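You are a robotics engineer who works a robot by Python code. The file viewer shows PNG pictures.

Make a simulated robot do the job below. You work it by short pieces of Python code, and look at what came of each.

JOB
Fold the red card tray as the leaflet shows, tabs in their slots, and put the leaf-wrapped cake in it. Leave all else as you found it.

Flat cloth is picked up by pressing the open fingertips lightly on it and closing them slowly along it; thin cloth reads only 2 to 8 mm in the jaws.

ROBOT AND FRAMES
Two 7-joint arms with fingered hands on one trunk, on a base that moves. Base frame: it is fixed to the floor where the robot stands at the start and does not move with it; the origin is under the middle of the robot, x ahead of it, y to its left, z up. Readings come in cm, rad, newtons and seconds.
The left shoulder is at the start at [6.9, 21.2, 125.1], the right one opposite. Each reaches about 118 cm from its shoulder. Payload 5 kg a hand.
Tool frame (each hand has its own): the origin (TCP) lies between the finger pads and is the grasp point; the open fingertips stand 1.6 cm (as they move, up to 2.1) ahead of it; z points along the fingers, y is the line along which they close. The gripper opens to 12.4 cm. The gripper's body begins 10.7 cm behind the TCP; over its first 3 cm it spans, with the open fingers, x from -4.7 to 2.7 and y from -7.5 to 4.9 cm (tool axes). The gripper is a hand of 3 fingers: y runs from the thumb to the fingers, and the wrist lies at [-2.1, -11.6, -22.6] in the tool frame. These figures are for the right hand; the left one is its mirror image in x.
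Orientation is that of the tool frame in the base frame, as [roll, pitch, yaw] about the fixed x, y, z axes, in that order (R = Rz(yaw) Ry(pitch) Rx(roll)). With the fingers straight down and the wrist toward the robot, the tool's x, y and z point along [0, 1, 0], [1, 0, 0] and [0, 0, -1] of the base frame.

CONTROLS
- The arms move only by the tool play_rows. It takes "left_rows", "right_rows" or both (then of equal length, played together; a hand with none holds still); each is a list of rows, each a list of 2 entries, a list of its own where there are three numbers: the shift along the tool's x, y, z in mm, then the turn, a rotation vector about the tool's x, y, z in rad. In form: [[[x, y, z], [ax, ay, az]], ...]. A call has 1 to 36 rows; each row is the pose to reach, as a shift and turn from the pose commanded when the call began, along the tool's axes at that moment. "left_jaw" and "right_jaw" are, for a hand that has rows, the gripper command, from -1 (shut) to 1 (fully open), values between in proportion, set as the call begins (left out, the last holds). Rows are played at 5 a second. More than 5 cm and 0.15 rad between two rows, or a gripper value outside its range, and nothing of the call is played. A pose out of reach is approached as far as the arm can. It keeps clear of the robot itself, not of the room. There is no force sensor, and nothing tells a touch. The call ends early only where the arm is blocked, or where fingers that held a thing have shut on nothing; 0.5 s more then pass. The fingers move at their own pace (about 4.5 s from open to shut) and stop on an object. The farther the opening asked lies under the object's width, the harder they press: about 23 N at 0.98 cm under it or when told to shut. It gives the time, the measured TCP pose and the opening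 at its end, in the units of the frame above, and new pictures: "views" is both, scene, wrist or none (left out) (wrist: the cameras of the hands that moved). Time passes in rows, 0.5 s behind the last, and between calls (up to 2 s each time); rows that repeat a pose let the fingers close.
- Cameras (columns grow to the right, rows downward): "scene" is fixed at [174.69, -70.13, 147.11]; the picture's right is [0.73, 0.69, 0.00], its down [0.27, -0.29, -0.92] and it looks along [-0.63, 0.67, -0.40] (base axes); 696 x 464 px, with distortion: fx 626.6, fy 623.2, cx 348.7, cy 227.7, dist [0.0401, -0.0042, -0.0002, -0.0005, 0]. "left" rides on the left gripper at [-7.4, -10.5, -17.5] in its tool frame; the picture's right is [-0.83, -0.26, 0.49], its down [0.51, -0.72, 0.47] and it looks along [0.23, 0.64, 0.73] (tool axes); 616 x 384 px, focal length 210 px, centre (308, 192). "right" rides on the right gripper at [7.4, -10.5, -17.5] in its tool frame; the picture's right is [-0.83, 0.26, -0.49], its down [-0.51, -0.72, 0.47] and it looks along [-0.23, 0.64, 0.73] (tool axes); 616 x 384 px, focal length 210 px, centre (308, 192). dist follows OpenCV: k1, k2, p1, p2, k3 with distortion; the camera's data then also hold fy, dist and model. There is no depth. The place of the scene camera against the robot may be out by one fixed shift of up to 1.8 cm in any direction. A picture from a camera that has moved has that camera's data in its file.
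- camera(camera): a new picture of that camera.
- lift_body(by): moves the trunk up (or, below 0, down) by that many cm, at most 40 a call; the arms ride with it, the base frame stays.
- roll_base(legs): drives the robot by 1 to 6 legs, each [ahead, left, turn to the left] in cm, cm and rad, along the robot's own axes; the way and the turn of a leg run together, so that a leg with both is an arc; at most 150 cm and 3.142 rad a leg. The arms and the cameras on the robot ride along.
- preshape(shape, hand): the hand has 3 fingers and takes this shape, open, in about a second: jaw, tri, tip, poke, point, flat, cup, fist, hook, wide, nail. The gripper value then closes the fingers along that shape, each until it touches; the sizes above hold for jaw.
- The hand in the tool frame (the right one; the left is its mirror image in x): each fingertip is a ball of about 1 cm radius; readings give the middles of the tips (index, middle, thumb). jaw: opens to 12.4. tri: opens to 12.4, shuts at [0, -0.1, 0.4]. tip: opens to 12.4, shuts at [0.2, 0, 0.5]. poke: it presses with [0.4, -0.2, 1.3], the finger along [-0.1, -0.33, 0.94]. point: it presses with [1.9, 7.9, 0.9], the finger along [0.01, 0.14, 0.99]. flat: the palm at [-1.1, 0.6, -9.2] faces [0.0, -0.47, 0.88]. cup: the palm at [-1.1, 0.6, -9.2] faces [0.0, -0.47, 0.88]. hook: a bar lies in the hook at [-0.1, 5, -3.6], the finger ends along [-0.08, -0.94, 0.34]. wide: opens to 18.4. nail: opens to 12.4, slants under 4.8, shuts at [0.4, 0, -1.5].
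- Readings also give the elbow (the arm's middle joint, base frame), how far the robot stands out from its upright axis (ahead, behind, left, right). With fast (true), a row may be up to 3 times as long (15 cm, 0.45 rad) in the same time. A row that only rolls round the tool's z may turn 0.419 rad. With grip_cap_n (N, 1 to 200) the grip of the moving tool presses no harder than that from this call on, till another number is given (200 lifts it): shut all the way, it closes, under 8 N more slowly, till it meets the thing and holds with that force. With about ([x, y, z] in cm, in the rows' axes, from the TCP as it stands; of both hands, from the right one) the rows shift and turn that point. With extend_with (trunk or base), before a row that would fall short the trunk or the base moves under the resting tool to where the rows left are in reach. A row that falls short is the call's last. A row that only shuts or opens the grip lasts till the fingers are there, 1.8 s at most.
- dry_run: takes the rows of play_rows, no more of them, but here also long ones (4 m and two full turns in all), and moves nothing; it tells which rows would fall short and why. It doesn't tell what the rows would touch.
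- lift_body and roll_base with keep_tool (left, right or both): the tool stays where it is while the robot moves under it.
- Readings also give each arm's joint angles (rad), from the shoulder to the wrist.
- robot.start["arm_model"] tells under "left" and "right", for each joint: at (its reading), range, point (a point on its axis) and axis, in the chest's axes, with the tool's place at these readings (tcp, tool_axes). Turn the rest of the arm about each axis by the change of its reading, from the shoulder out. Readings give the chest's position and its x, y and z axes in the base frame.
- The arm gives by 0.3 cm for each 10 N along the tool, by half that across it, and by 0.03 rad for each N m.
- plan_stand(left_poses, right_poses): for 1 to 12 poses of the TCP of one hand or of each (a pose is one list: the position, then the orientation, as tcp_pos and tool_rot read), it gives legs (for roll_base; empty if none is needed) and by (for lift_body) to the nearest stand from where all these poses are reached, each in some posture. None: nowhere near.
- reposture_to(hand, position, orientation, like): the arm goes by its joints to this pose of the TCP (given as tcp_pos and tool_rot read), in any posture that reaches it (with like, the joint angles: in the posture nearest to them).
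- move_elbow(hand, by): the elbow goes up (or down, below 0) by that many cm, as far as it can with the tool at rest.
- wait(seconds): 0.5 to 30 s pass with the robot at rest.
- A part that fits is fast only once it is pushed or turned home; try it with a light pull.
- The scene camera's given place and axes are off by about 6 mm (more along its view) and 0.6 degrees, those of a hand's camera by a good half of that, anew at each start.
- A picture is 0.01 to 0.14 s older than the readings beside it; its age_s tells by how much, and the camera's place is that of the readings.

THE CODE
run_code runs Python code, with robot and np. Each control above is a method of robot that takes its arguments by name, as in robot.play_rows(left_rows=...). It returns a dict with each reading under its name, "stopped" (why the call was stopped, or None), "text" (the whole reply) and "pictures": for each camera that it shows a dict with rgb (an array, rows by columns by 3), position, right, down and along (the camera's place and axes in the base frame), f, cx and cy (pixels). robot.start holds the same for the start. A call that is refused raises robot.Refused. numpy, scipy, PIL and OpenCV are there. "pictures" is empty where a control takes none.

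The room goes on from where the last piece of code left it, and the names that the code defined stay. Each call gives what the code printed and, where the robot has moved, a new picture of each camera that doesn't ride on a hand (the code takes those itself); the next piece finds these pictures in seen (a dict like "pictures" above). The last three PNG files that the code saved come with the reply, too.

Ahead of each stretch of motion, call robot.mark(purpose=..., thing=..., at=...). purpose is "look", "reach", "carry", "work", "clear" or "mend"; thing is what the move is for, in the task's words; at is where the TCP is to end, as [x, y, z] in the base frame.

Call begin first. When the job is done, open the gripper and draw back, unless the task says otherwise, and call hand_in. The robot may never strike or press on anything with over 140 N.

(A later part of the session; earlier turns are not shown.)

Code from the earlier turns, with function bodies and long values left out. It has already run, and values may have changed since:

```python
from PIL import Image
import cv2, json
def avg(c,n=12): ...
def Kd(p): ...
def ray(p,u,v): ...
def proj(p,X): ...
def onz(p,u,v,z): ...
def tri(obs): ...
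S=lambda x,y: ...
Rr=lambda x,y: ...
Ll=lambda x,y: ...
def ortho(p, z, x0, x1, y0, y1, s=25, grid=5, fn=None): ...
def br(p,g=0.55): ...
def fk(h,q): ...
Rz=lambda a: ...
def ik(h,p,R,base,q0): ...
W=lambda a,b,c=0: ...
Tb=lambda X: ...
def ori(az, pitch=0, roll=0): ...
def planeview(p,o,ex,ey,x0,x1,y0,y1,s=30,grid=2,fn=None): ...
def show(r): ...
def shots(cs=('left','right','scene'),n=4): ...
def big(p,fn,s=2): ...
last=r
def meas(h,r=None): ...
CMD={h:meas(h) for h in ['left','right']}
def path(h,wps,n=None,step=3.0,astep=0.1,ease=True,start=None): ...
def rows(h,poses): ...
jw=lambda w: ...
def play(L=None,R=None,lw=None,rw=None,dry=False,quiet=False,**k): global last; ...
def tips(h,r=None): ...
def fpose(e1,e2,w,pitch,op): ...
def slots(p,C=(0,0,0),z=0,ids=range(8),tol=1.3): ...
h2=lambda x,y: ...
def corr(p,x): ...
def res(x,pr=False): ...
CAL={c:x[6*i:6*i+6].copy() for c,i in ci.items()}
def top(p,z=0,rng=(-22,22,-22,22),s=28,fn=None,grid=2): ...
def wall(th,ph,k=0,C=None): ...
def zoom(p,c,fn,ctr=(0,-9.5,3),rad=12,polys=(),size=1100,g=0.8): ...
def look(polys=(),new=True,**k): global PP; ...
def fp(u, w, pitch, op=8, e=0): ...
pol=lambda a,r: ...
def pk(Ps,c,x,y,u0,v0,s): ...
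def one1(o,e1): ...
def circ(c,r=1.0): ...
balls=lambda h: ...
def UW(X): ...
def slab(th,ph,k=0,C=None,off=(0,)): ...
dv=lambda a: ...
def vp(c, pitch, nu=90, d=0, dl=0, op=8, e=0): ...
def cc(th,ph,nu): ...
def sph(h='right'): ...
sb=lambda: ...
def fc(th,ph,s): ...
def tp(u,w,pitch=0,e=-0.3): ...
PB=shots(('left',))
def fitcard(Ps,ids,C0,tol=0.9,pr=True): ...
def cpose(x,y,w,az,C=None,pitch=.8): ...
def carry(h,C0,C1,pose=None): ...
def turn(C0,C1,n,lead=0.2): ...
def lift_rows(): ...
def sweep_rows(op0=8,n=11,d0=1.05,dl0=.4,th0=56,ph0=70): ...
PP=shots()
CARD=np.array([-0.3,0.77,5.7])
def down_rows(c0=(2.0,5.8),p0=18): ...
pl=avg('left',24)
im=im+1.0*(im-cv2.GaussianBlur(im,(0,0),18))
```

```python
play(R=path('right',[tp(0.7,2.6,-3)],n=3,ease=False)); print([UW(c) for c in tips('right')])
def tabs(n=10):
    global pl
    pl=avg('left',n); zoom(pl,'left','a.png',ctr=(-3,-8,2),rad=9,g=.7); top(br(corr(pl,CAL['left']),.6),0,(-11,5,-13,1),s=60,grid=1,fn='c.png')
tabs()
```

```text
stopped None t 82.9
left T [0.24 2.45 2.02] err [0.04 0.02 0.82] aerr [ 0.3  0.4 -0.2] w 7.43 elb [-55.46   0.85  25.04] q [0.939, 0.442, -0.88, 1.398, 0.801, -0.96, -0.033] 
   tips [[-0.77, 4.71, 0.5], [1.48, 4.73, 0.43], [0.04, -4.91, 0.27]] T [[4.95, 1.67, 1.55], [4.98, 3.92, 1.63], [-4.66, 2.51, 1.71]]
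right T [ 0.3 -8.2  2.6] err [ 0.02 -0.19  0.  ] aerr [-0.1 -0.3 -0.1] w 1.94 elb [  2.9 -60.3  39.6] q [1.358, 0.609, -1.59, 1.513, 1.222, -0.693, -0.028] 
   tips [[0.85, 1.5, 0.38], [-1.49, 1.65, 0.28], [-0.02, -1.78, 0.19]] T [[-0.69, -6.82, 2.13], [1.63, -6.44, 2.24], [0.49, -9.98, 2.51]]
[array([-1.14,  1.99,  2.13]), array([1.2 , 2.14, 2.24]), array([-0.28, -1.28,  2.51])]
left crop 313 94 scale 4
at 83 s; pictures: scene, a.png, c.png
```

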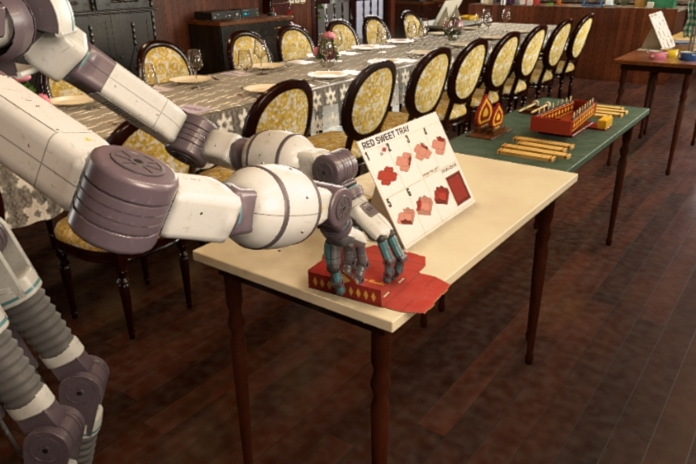

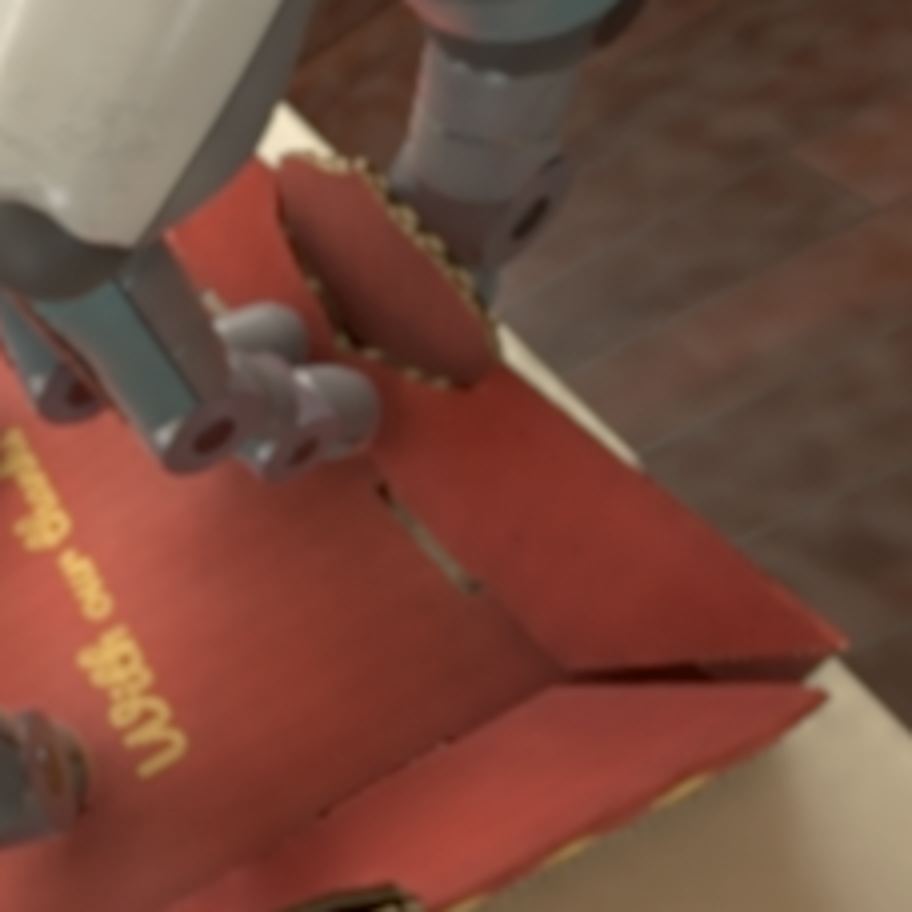

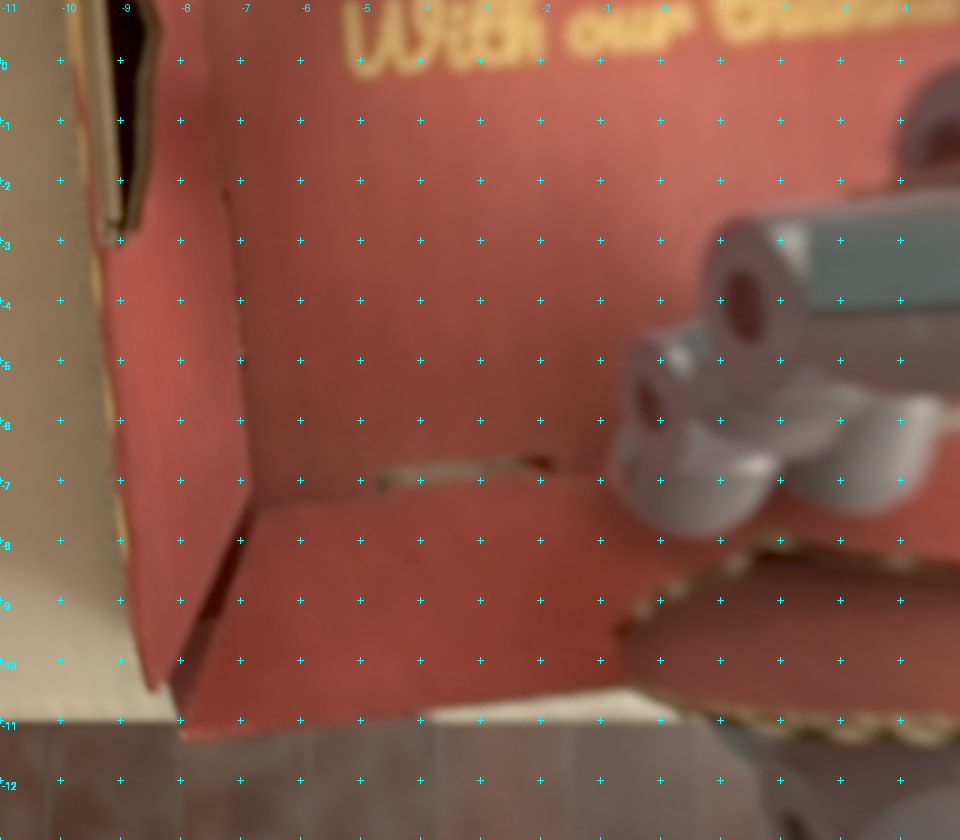

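```python
play(R=path('right',[tp(0.8,2.7,-3)],n=3,ease=False),rw=2.8); print([UW(c) for c in tips('right')])
tabs()
```

```text
stopped None t 83.9
left T [0.24 2.4  2.03] err [ 0.04 -0.03  0.83] aerr [ 0.2  0.6 -0.1] w 7.61 elb [-55.52   0.99  24.93] q [0.941, 0.44, -0.881, 1.396, 0.805, -0.965, -0.035] 
   tips [[-0.77, 4.71, 0.5], [1.6, 4.7, 0.45], [0.0, -4.73, 0.37]] T [[4.95, 1.62, 1.54], [4.94, 3.99, 1.6], [-4.49, 2.41, 1.64]]
right T [ 0.29 -8.09  2.68] err [ 0.03 -0.18 -0.02] aerr [ 0.  -0.3 -0.1] w 2.91 elb [  2.92 -60.53  39.45] q [1.36, 0.606, -1.588, 1.511, 1.223, -0.693, -0.03] 
   tips [[0.88, 2.39, 0.45], [-1.63, 2.36, 0.37], [0.0, -2.51, 0.26]] T [[-0.81, -5.83, 2.1], [1.69, -5.61, 2.19], [0.54, -10.6, 2.55]]
[array([-1.16,  2.99,  2.1 ]), array([1.35, 2.96, 2.19]), array([-0.29, -1.9 ,  2.55])]
left crop 313 94 scale 4
at 84 s; pictures: scene, a.png, c.png
```

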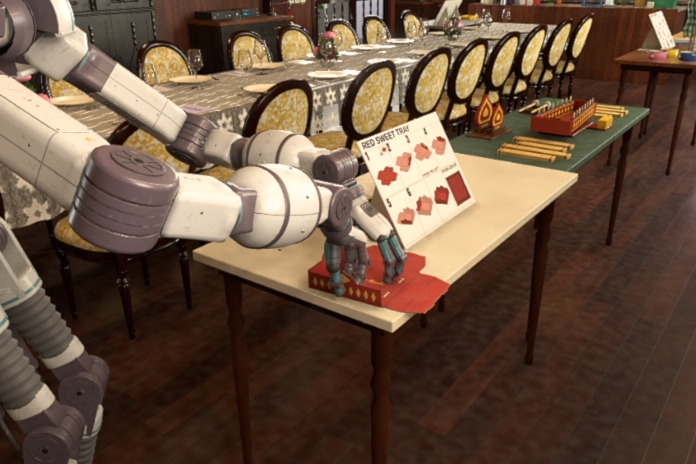

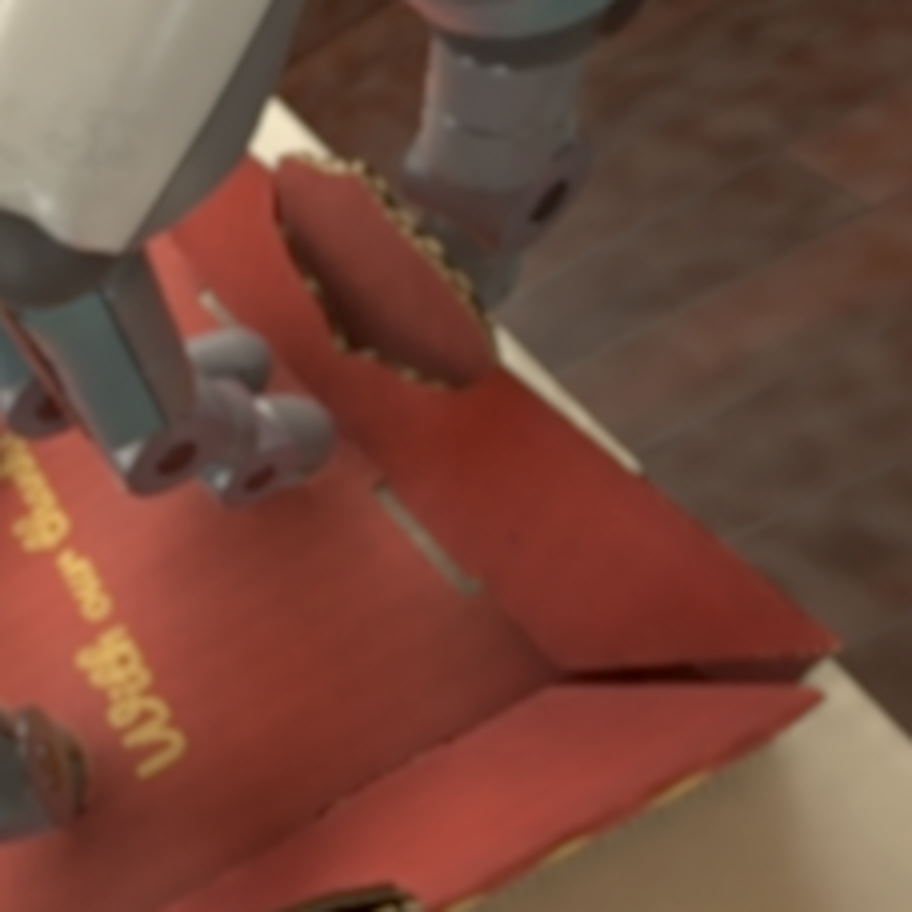

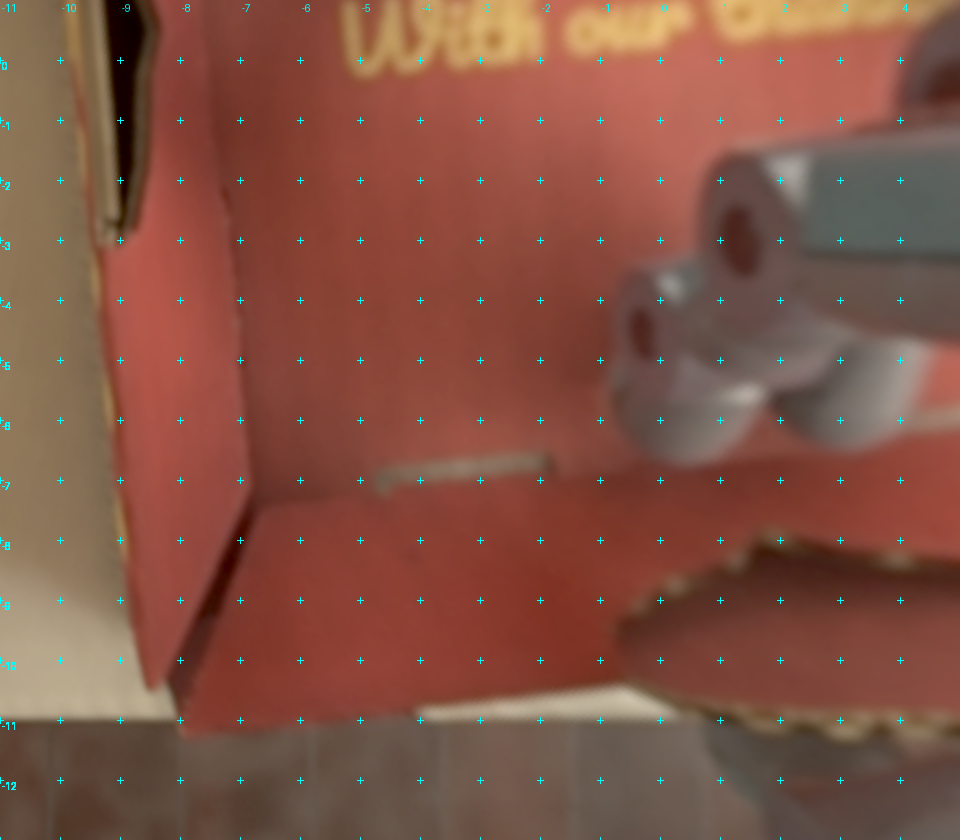

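```python
def away(): 
    C=np.array([-0.3,-1.0,0]); return path('right',[tp(0.4,7.6,0),tp(-4.5,8.6,12),(W(-0.6,-22,6),ori(90,34)),(W(-0.6,-27.3,-1.5),ori(90,55))],n=15)
Rp=away()
Lp=path('left',[cpose(0.5,1.5,5.0,-8),cpose(0,-1.0,8.5,-45,pitch=0),cpose(-0.3,-6.5,9.1,-82,pitch=0),cpose(-0.4,-9.5,8.5,-90,pitch=0),cpose(-0.4,-9.65,5.6,-90,pitch=0)],n=21)
sv=CMD['left']; CMD['left']=Lp[-1]; Lt=turn(CARD,np.array([-0.3,-1.0,180.]),14,lead=0.12); CMD['left']=sv
r=play(Lp+Lt,Rp,dry=True)
if 'every row is in reach' in r['text']:
    robot.mark(purpose='reach',thing='red card tray, crest of the second wall',at=Lp[-1][0].tolist())
    play(Lp,Rp,lw=2.2,rw=4.8,grip_cap_n=200)
    look(slab(87,157)+balls('left'),ctr=(0,-9,4),rad=11)
```

```text
every row is in reach
left fingertips at the last pose, as now bent (base frame): [[87.9, 38.6, 83.1], [85.5, 38.3, 83.1], [88.3, 29.1, 83.2]]
right fingertips at the last pose, as now bent (base frame): [[90.4, -0.3, 78.2], [92.9, -0.1, 78.1], [91.7, -3.1, 74.3]]
stopped None t 88.6
left T [ 0.42 -8.98  5.54] err [ 0.16 -0.1  -0.06] aerr [0.  0.  0.1] w 2.06 elb [-42.9   -0.97  31.18] q [1.18, 0.241, -1.035, 1.068, 1.52, -1.51, -1.515] 
   tips [[-0.82, 1.98, 0.48], [1.46, 2.1, 0.48], [-0.02, -2.18, 0.4]] T [[-0.19, -11.03, 5.06], [2.09, -10.92, 5.06], [0.18, -6.81, 5.14]]
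right T [ -0.55 -27.38  -1.52] err [ 0.05 -0.08 -0.02] aerr [ 0.  -0.2  0.1] w 4.68 elb [ -3.59 -83.14  33.94] q [0.88, 0.984, -1.585, 1.546, 0.855, 0.789, 0.065] 
   tips [[0.9, 3.27, 0.49], [-1.64, 3.4, 0.54], [0.05, -3.41, 0.31]] T [[-1.46, -25.11, 0.88], [1.08, -24.99, 0.96], [-0.59, -29.08, -4.49]]
left crop 215 135 scale 5
right crop 244 130 scale 9
scene crop 290 230 scale 11
at 89 s; pictures: scene, a.png, b.png, c.png
```

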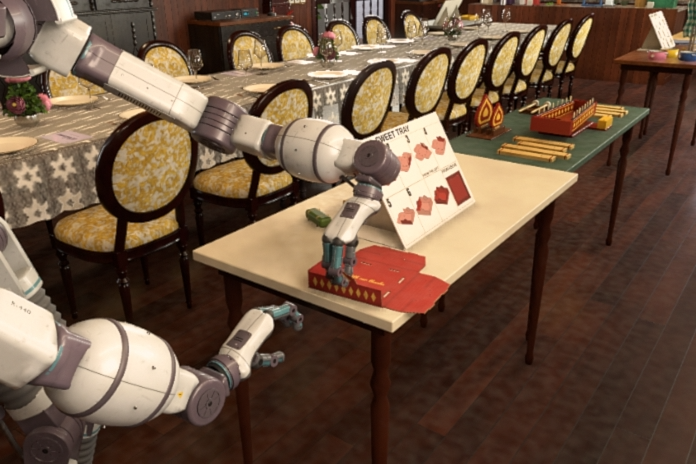

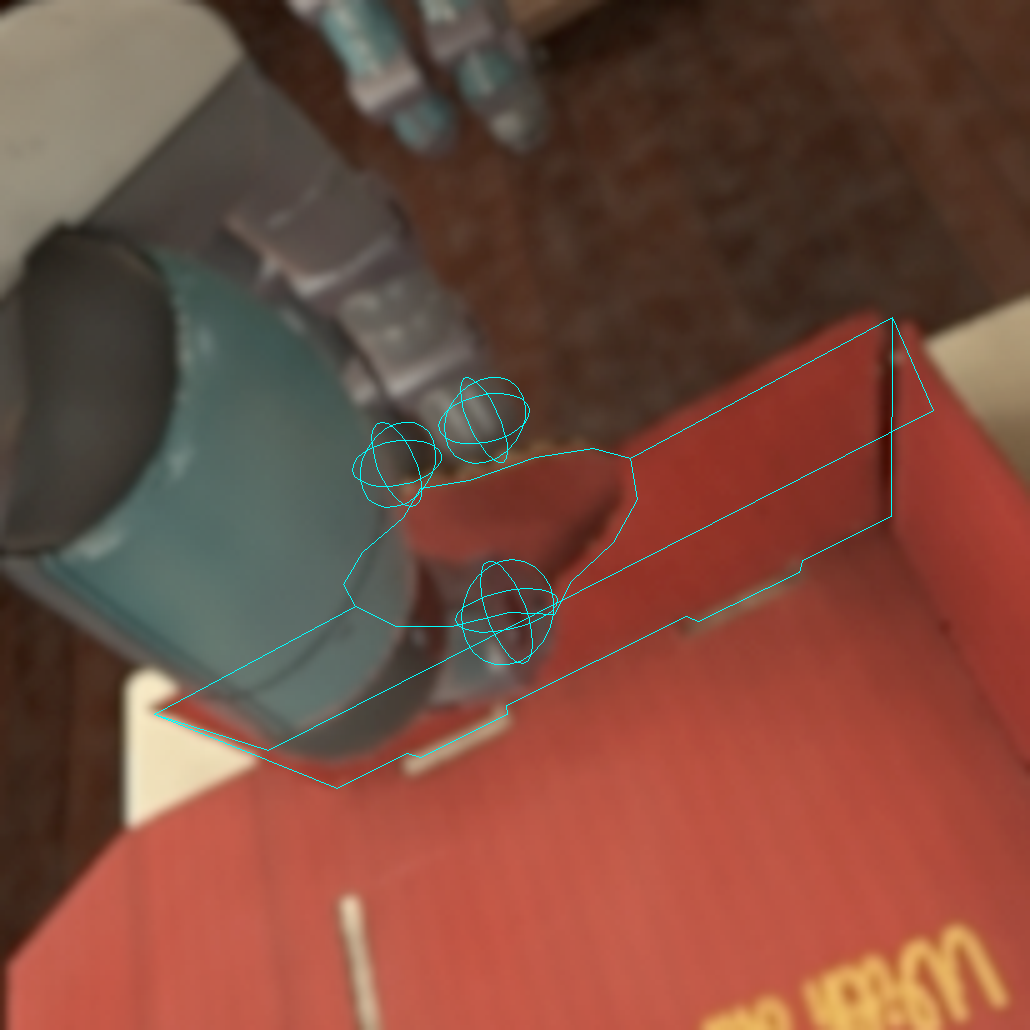

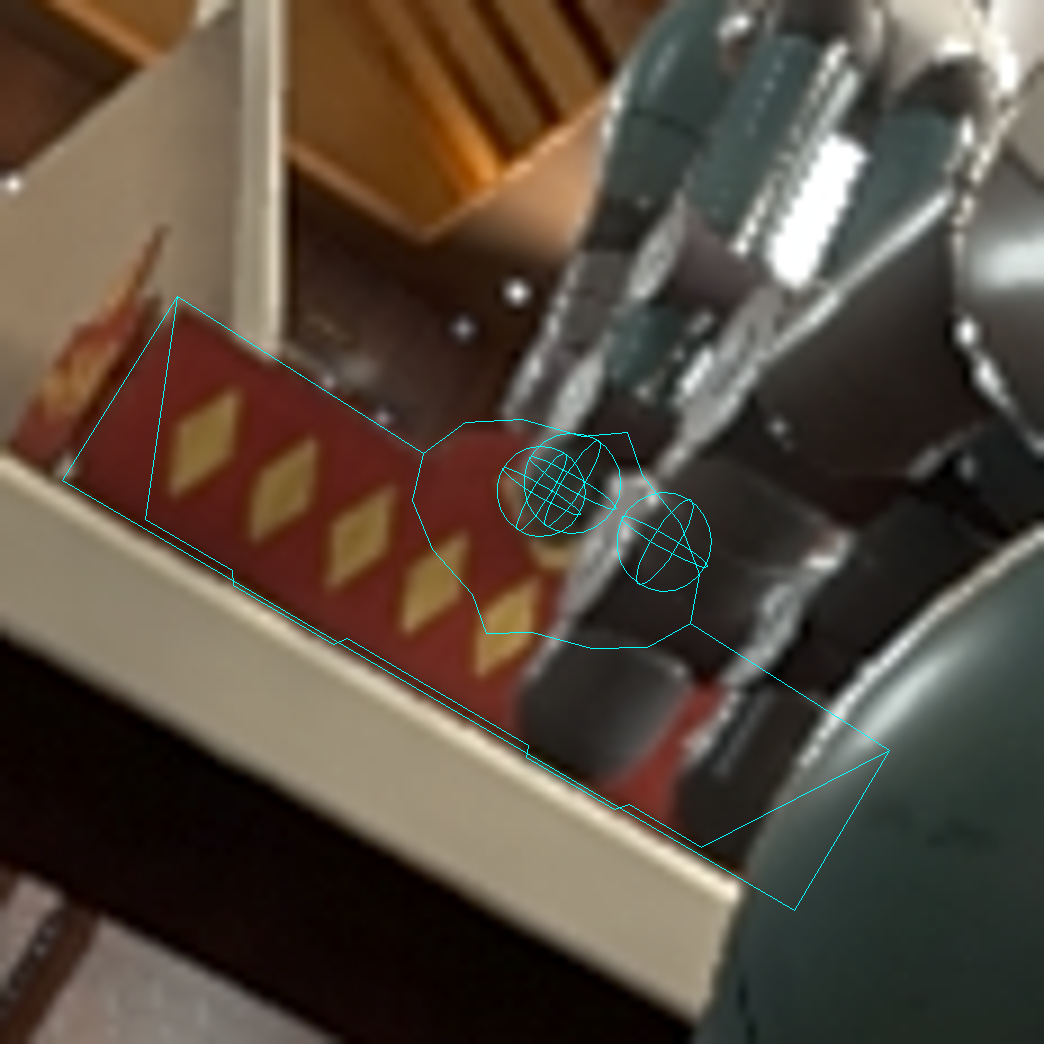

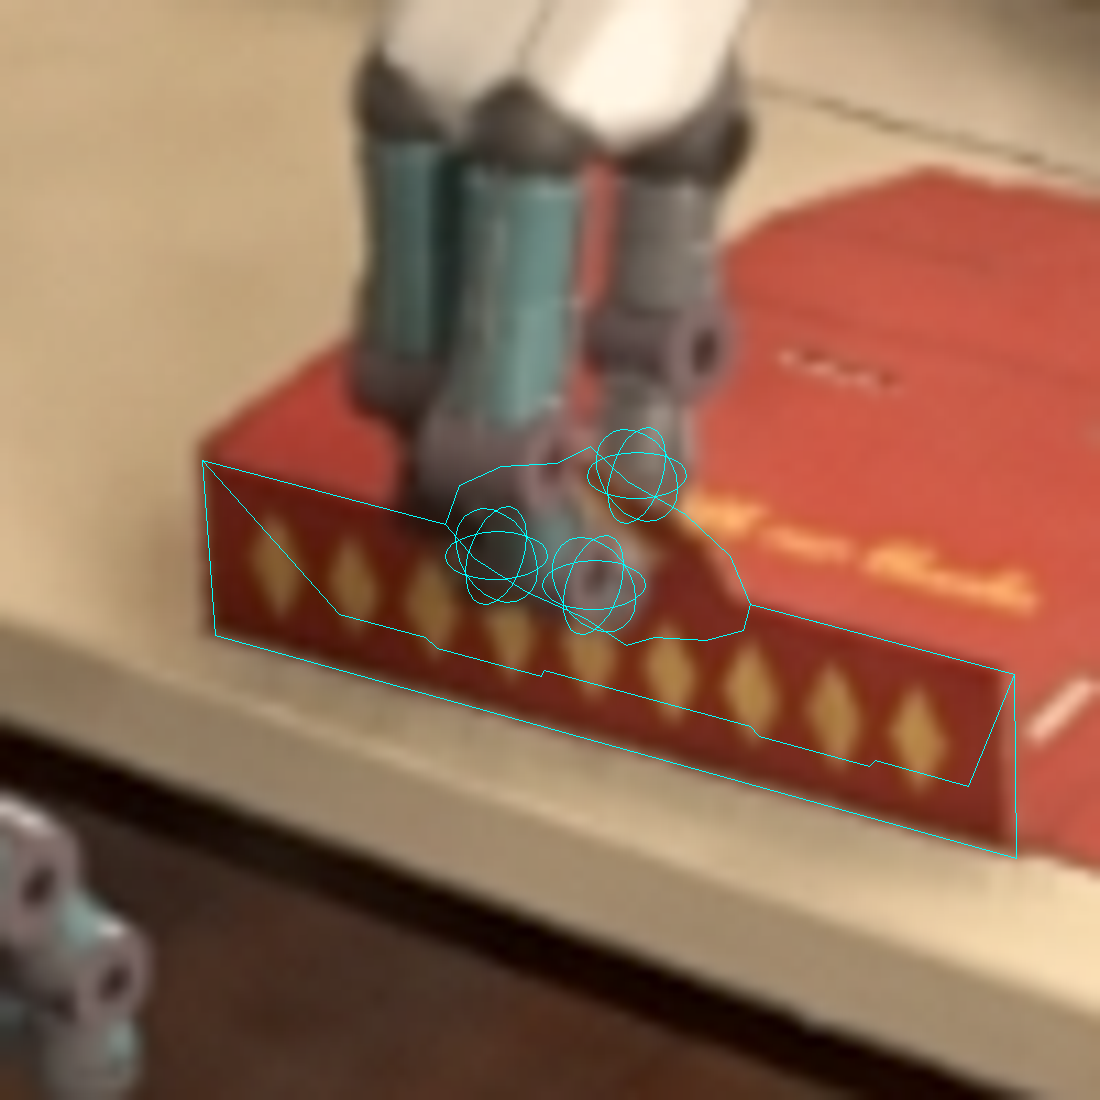

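```python
pl=avg('left',24)
def enh(p,box,fn,s=10,lo=(60,10,5),g=(1.8,1.8,1.9)):
    im=p['rgb'][box[1]:box[3],box[0]:box[2]].astype(np.float32)
    im=cv2.resize(im,None,fx=s,fy=s,interpolation=cv2.INTER_CUBIC); im=im+1.3*(im-cv2.GaussianBlur(im,(0,0),1.2*s))
    Image.fromarray(np.clip((im-lo)*g,0,255).astype(np.uint8)).save(fn)
enh(pl,(280,185,440,305),'a.png',9)
```

```text
at 89 s; pictures: a.png
```

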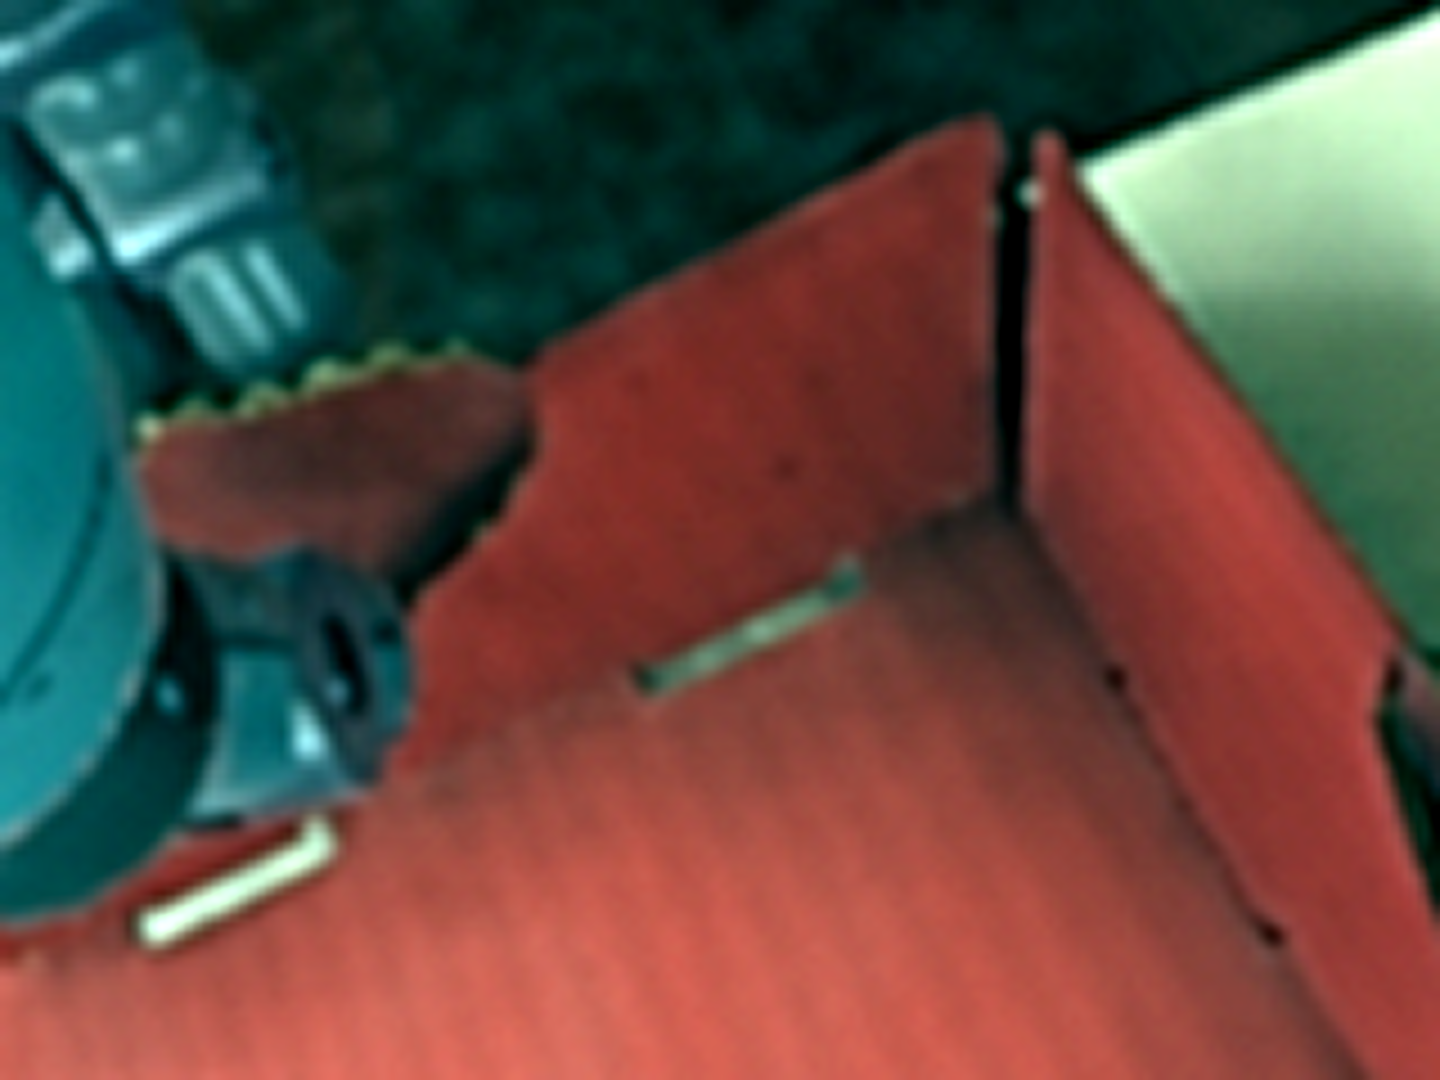

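```python
play(path('left',[cpose(-0.45,-9.65,5.6,-90,pitch=0)],n=4),lw=0,grip_cap_n=10)
C1=np.array([-0.3,-1.0,180.]); Lp=turn(CARD,C1,28,lead=0.11)
if last['left_gripper_width']<0.8:
    robot.mark(purpose='carry',thing='red card tray, turn it',at=Lp[-1][0].tolist())
    play(Lp)
PP=shots(); big(PP['left'],'a.png'); top(corr(PP['left'],CAL['left']),0,fn='b.png'); top(corr(PP['scene'],CAL['scene']),.12,fn='c.png')
```

```text
stopped None t 90.3
left T [ 0.27 -8.93  5.54] err [ 0.06 -0.05 -0.06] aerr [ 0.2 -0.2  0.2] w 0.01 elb [-43.06  -0.79  31.05] q [1.178, 0.243, -1.035, 1.075, 1.518, -1.508, -1.511] 
   tips [[-0.89, 0.67, 0.48], [1.44, 0.9, 0.4], [-0.06, -0.97, 0.41]] T [[-0.55, -9.68, 5.06], [1.79, -9.67, 5.14], [0.11, -7.97, 5.13]]
right T [ -0.61 -27.4   -1.57] err [-0.01 -0.1  -0.07] aerr [ 0.1 -0.1  0.1] w 4.68 elb [ -3.59 -83.14  33.94] q [0.88, 0.983, -1.585, 1.546, 0.855, 0.791, 0.065] 
   tips [[0.9, 3.27, 0.49], [-1.64, 3.4, 0.54], [0.05, -3.41, 0.31]] T [[-1.52, -25.12, 0.83], [1.02, -25.0, 0.91], [-0.65, -29.09, -4.54]]
stopped None t 96.4
left T [0.22 8.53 5.71] err [ 0.07 -0.12  0.11] aerr [0.1 0.1 0. ] w 0.01 elb [-45.58  -6.43  23.24] q [0.958, 0.175, -0.749, 1.29, -0.065, -1.693, 1.435] 
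   tips [[-0.86, 0.62, 0.56], [1.57, 0.99, 0.46], [-0.03, -1.17, 0.35]] T [[1.07, 9.15, 5.15], [-1.36, 9.52, 5.26], [0.25, 7.36, 5.36]]
right T [ -0.63 -27.51  -1.43] err [-0.03 -0.21  0.07] aerr [ 0.1 -0.1  0.1] w 4.68 elb [ -3.59 -83.14  33.94] q [0.88, 0.983, -1.585, 1.546, 0.855, 0.791, 0.065] 
   tips [[0.9, 3.27, 0.49], [-1.64, 3.4, 0.54], [0.05, -3.41, 0.31]] T [[-1.54, -25.24, 0.97], [1.0, -25.12, 1.05], [-0.67, -29.21, -4.4]]
at 96 s; pictures: scene, a.png, b.png, c.png
```

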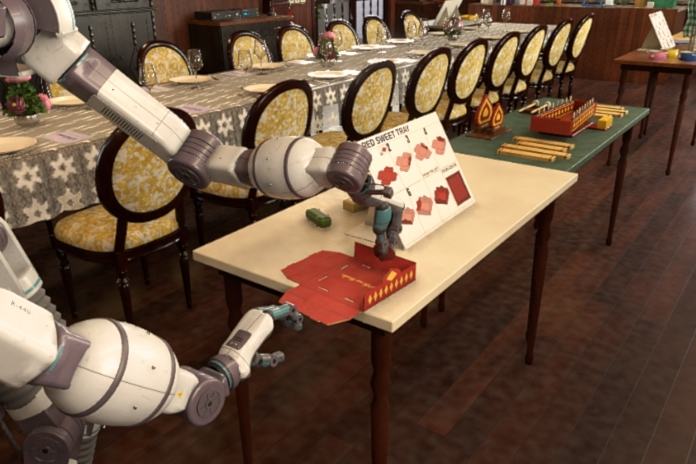

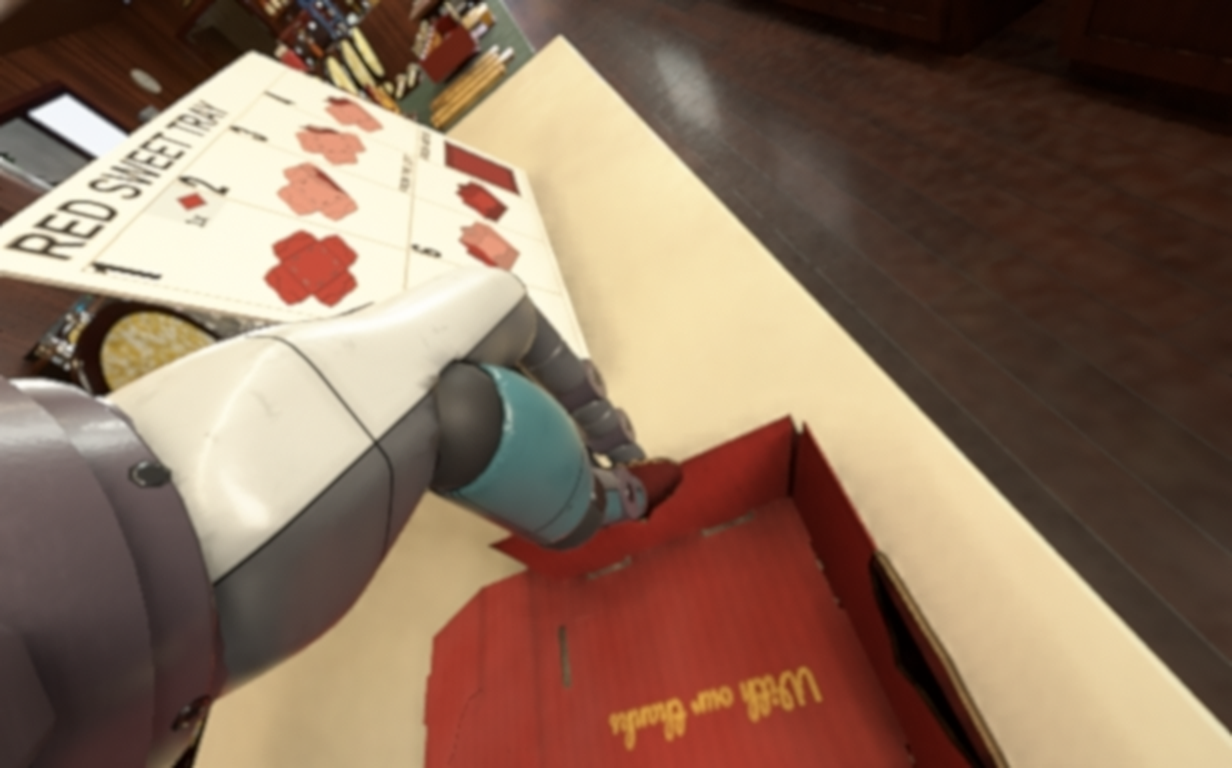

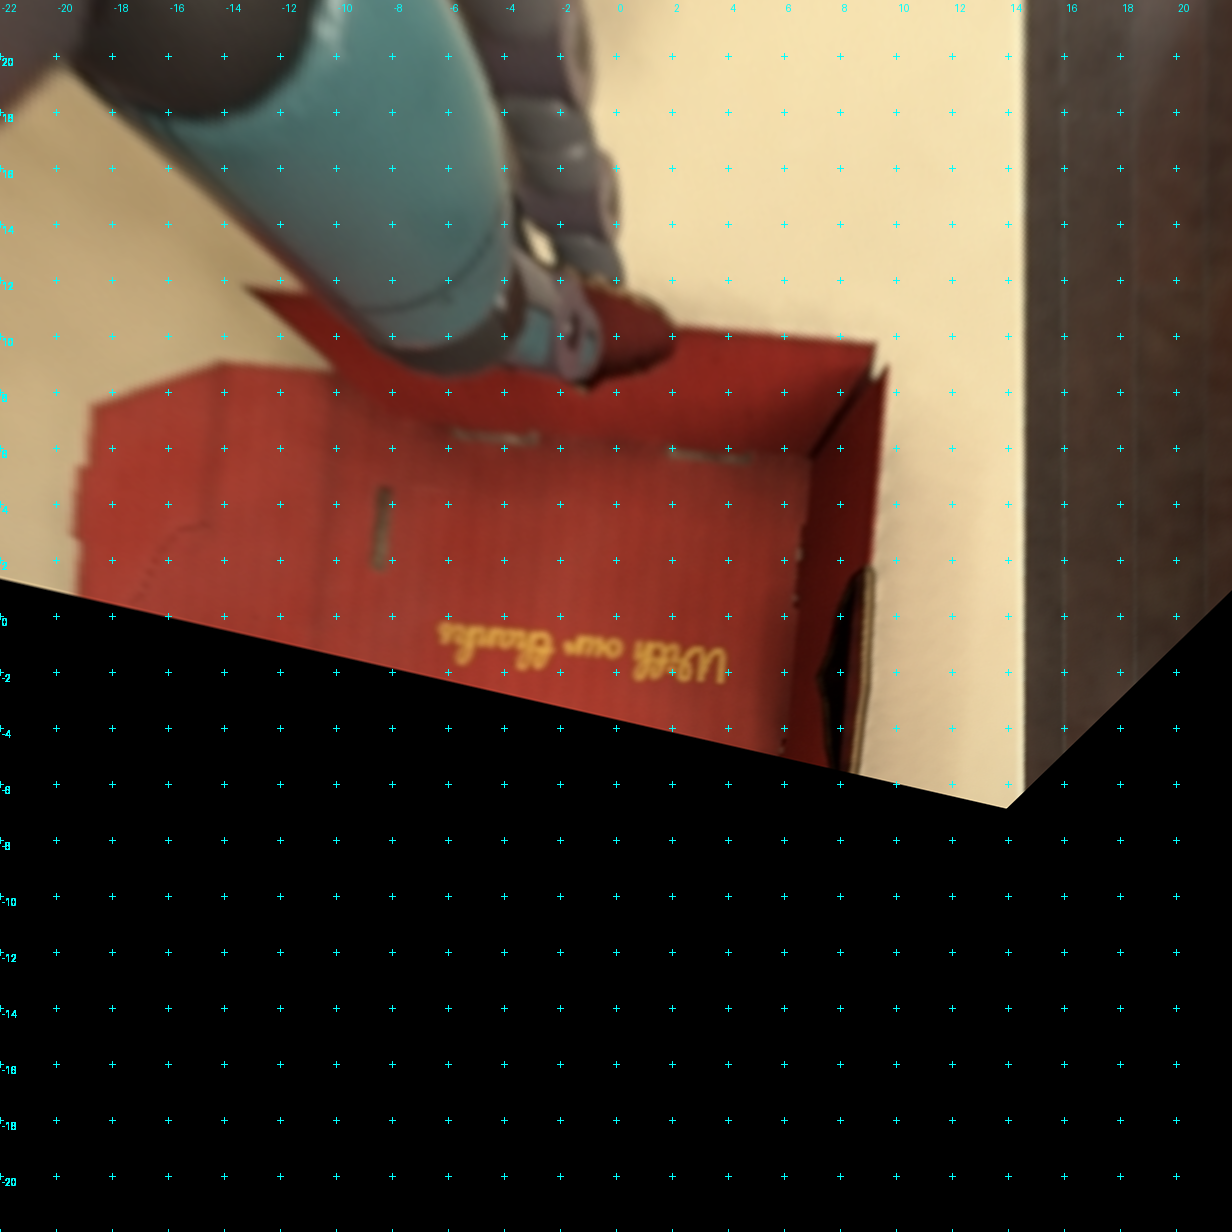

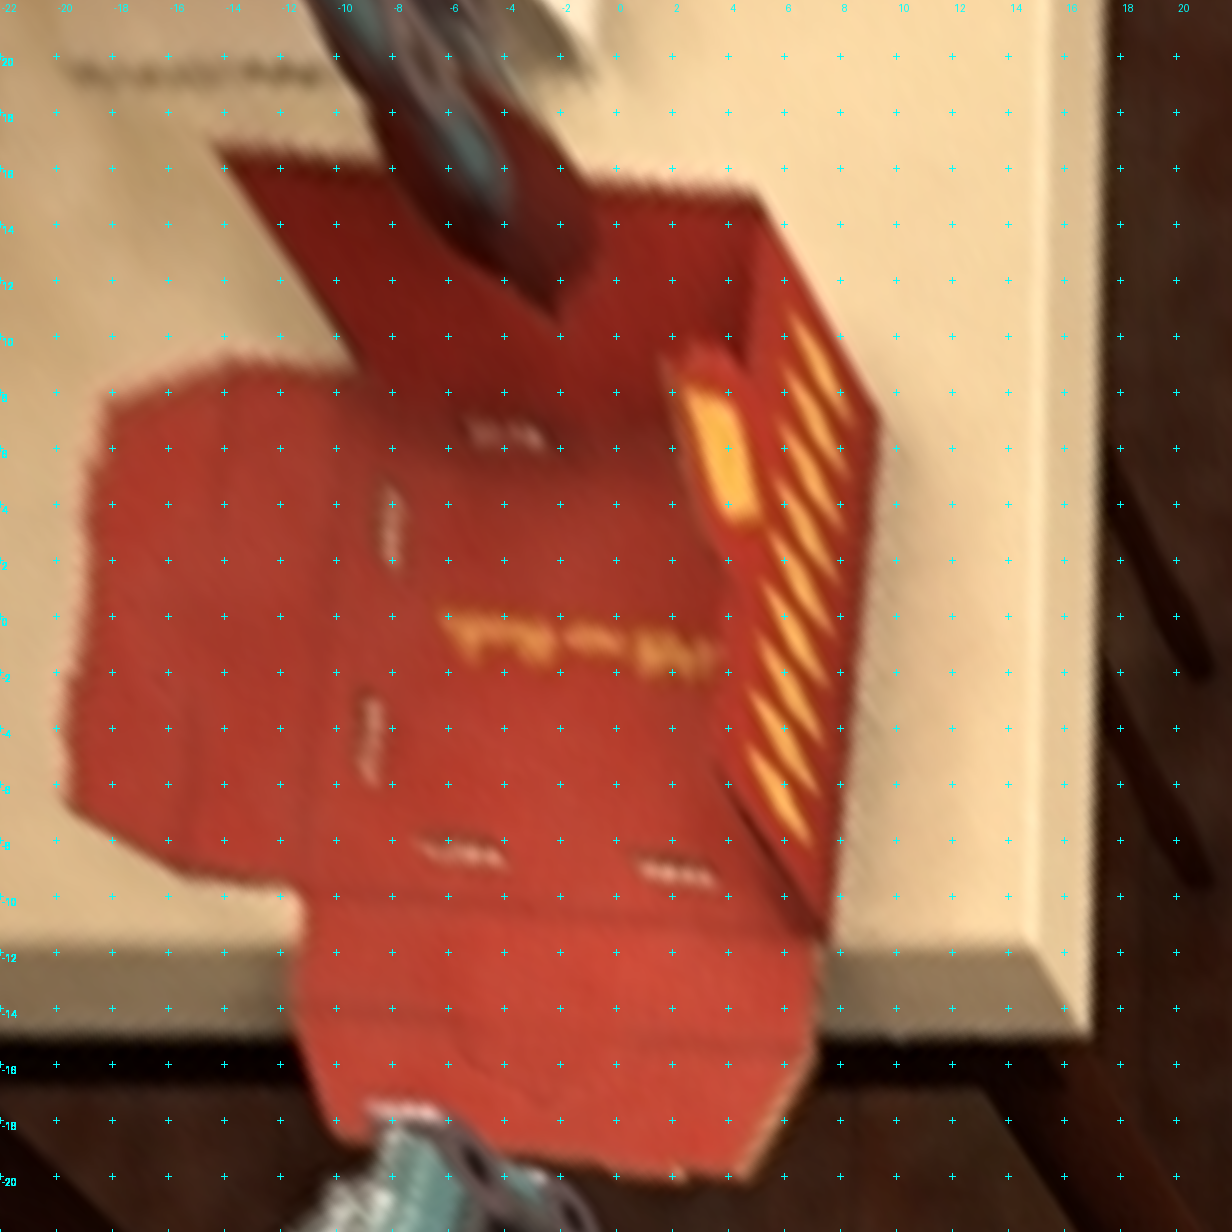

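```python
Cs=fitcard(PP,{'scene':[0,1,6,7]},np.array([-1.15,-1.2,-5]))
CARD=np.array([-1.2,-1.15,-5.0])
Lp=[CMD['left']]*2+path('left',[cpose(0.5,9.5,8.7,92,pitch=0),cpose(0.2,5.0,9.0,55),cpose(0,3.2,6.5,15),cpose(0,3.2,3.0,0),cpose(0,3.2,1.25,0)],n=19)
Rp=[CMD['right']]*12+path('right',[fp(-11,-2.0,62,op=4.8),fp(-8.4,-2.8,66,op=4.8)],n=9)
r=play(Lp,Rp,dry=True)
robot.mark(purpose='reach',thing='red card tray, third wall',at=Rp[-1][0].tolist())
play(Lp,Rp,lw=7.5,grip_cap_n=200)
PP=shots(); print(fitcard(PP,{'left':[0,1,7]},CARD))
look(wall(0,0),new=False,ctr=(-2,-11,3))
```

```text
card [-1.04 -1.3  -5.45] [('s', 0, (-0.19, 0.04)), ('s', 1, (0.08, 0.01)), ('s', 6, (0.02, 0.01)), ('s', 7, (0.01, -0.05))]
every row is in reach
left fingertips at the last pose, as now bent (base frame): [[88.2, 26.3, 78.8], [88.4, 28.8, 78.9], [86.4, 27.1, 78.9]]
right fingertips at the last pose, as now bent (base frame): [[87.1, 5.9, 75.1], [89.6, 6.0, 75.2], [88.1, 3.0, 69.1]]
stopped None t 103.7
left T [-0.9   1.91  1.9 ] err [ 0.02 -0.13  0.65] aerr [0.2 0.4 0.2] w 7.55 elb [-56.29   2.83  26.54] q [0.981, 0.49, -0.963, 1.414, 0.911, -0.922, -0.094] 
   tips [[-0.85, 4.7, 0.52], [1.51, 4.76, 0.48], [-0.03, -4.96, 0.48]] T [[3.71, 0.67, 1.41], [3.97, 3.02, 1.46], [-5.85, 2.3, 1.39]]
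right T [ -3.26 -21.02  -5.71] err [ 0.01 -0.21 -0.07] aerr [0.1 0.2 0.1] w 4.68 elb [ -7.08 -76.48  25.24] q [0.77, 0.757, -1.515, 1.326, 0.913, 0.998, -0.038] 
   tips [[0.9, 3.27, 0.49], [-1.62, 3.34, 0.48], [0.05, -3.41, 0.31]] T [[-4.0, -19.17, -2.92], [-1.48, -19.37, -2.86], [-3.41, -22.11, -8.95]]
card [-0.88 -0.93 -4.52] [('l', 0, (0.09, -0.03)), ('l', 1, (-0.02, -0.01)), ('l', 7, (-0.06, 0.04))]
[-0.88 -0.93 -4.52]
left crop 287 15 scale 3
right crop 238 106 scale 7
scene crop 274 232 scale 10
at 104 s; pictures: scene, a.png, b.png, c.png
```

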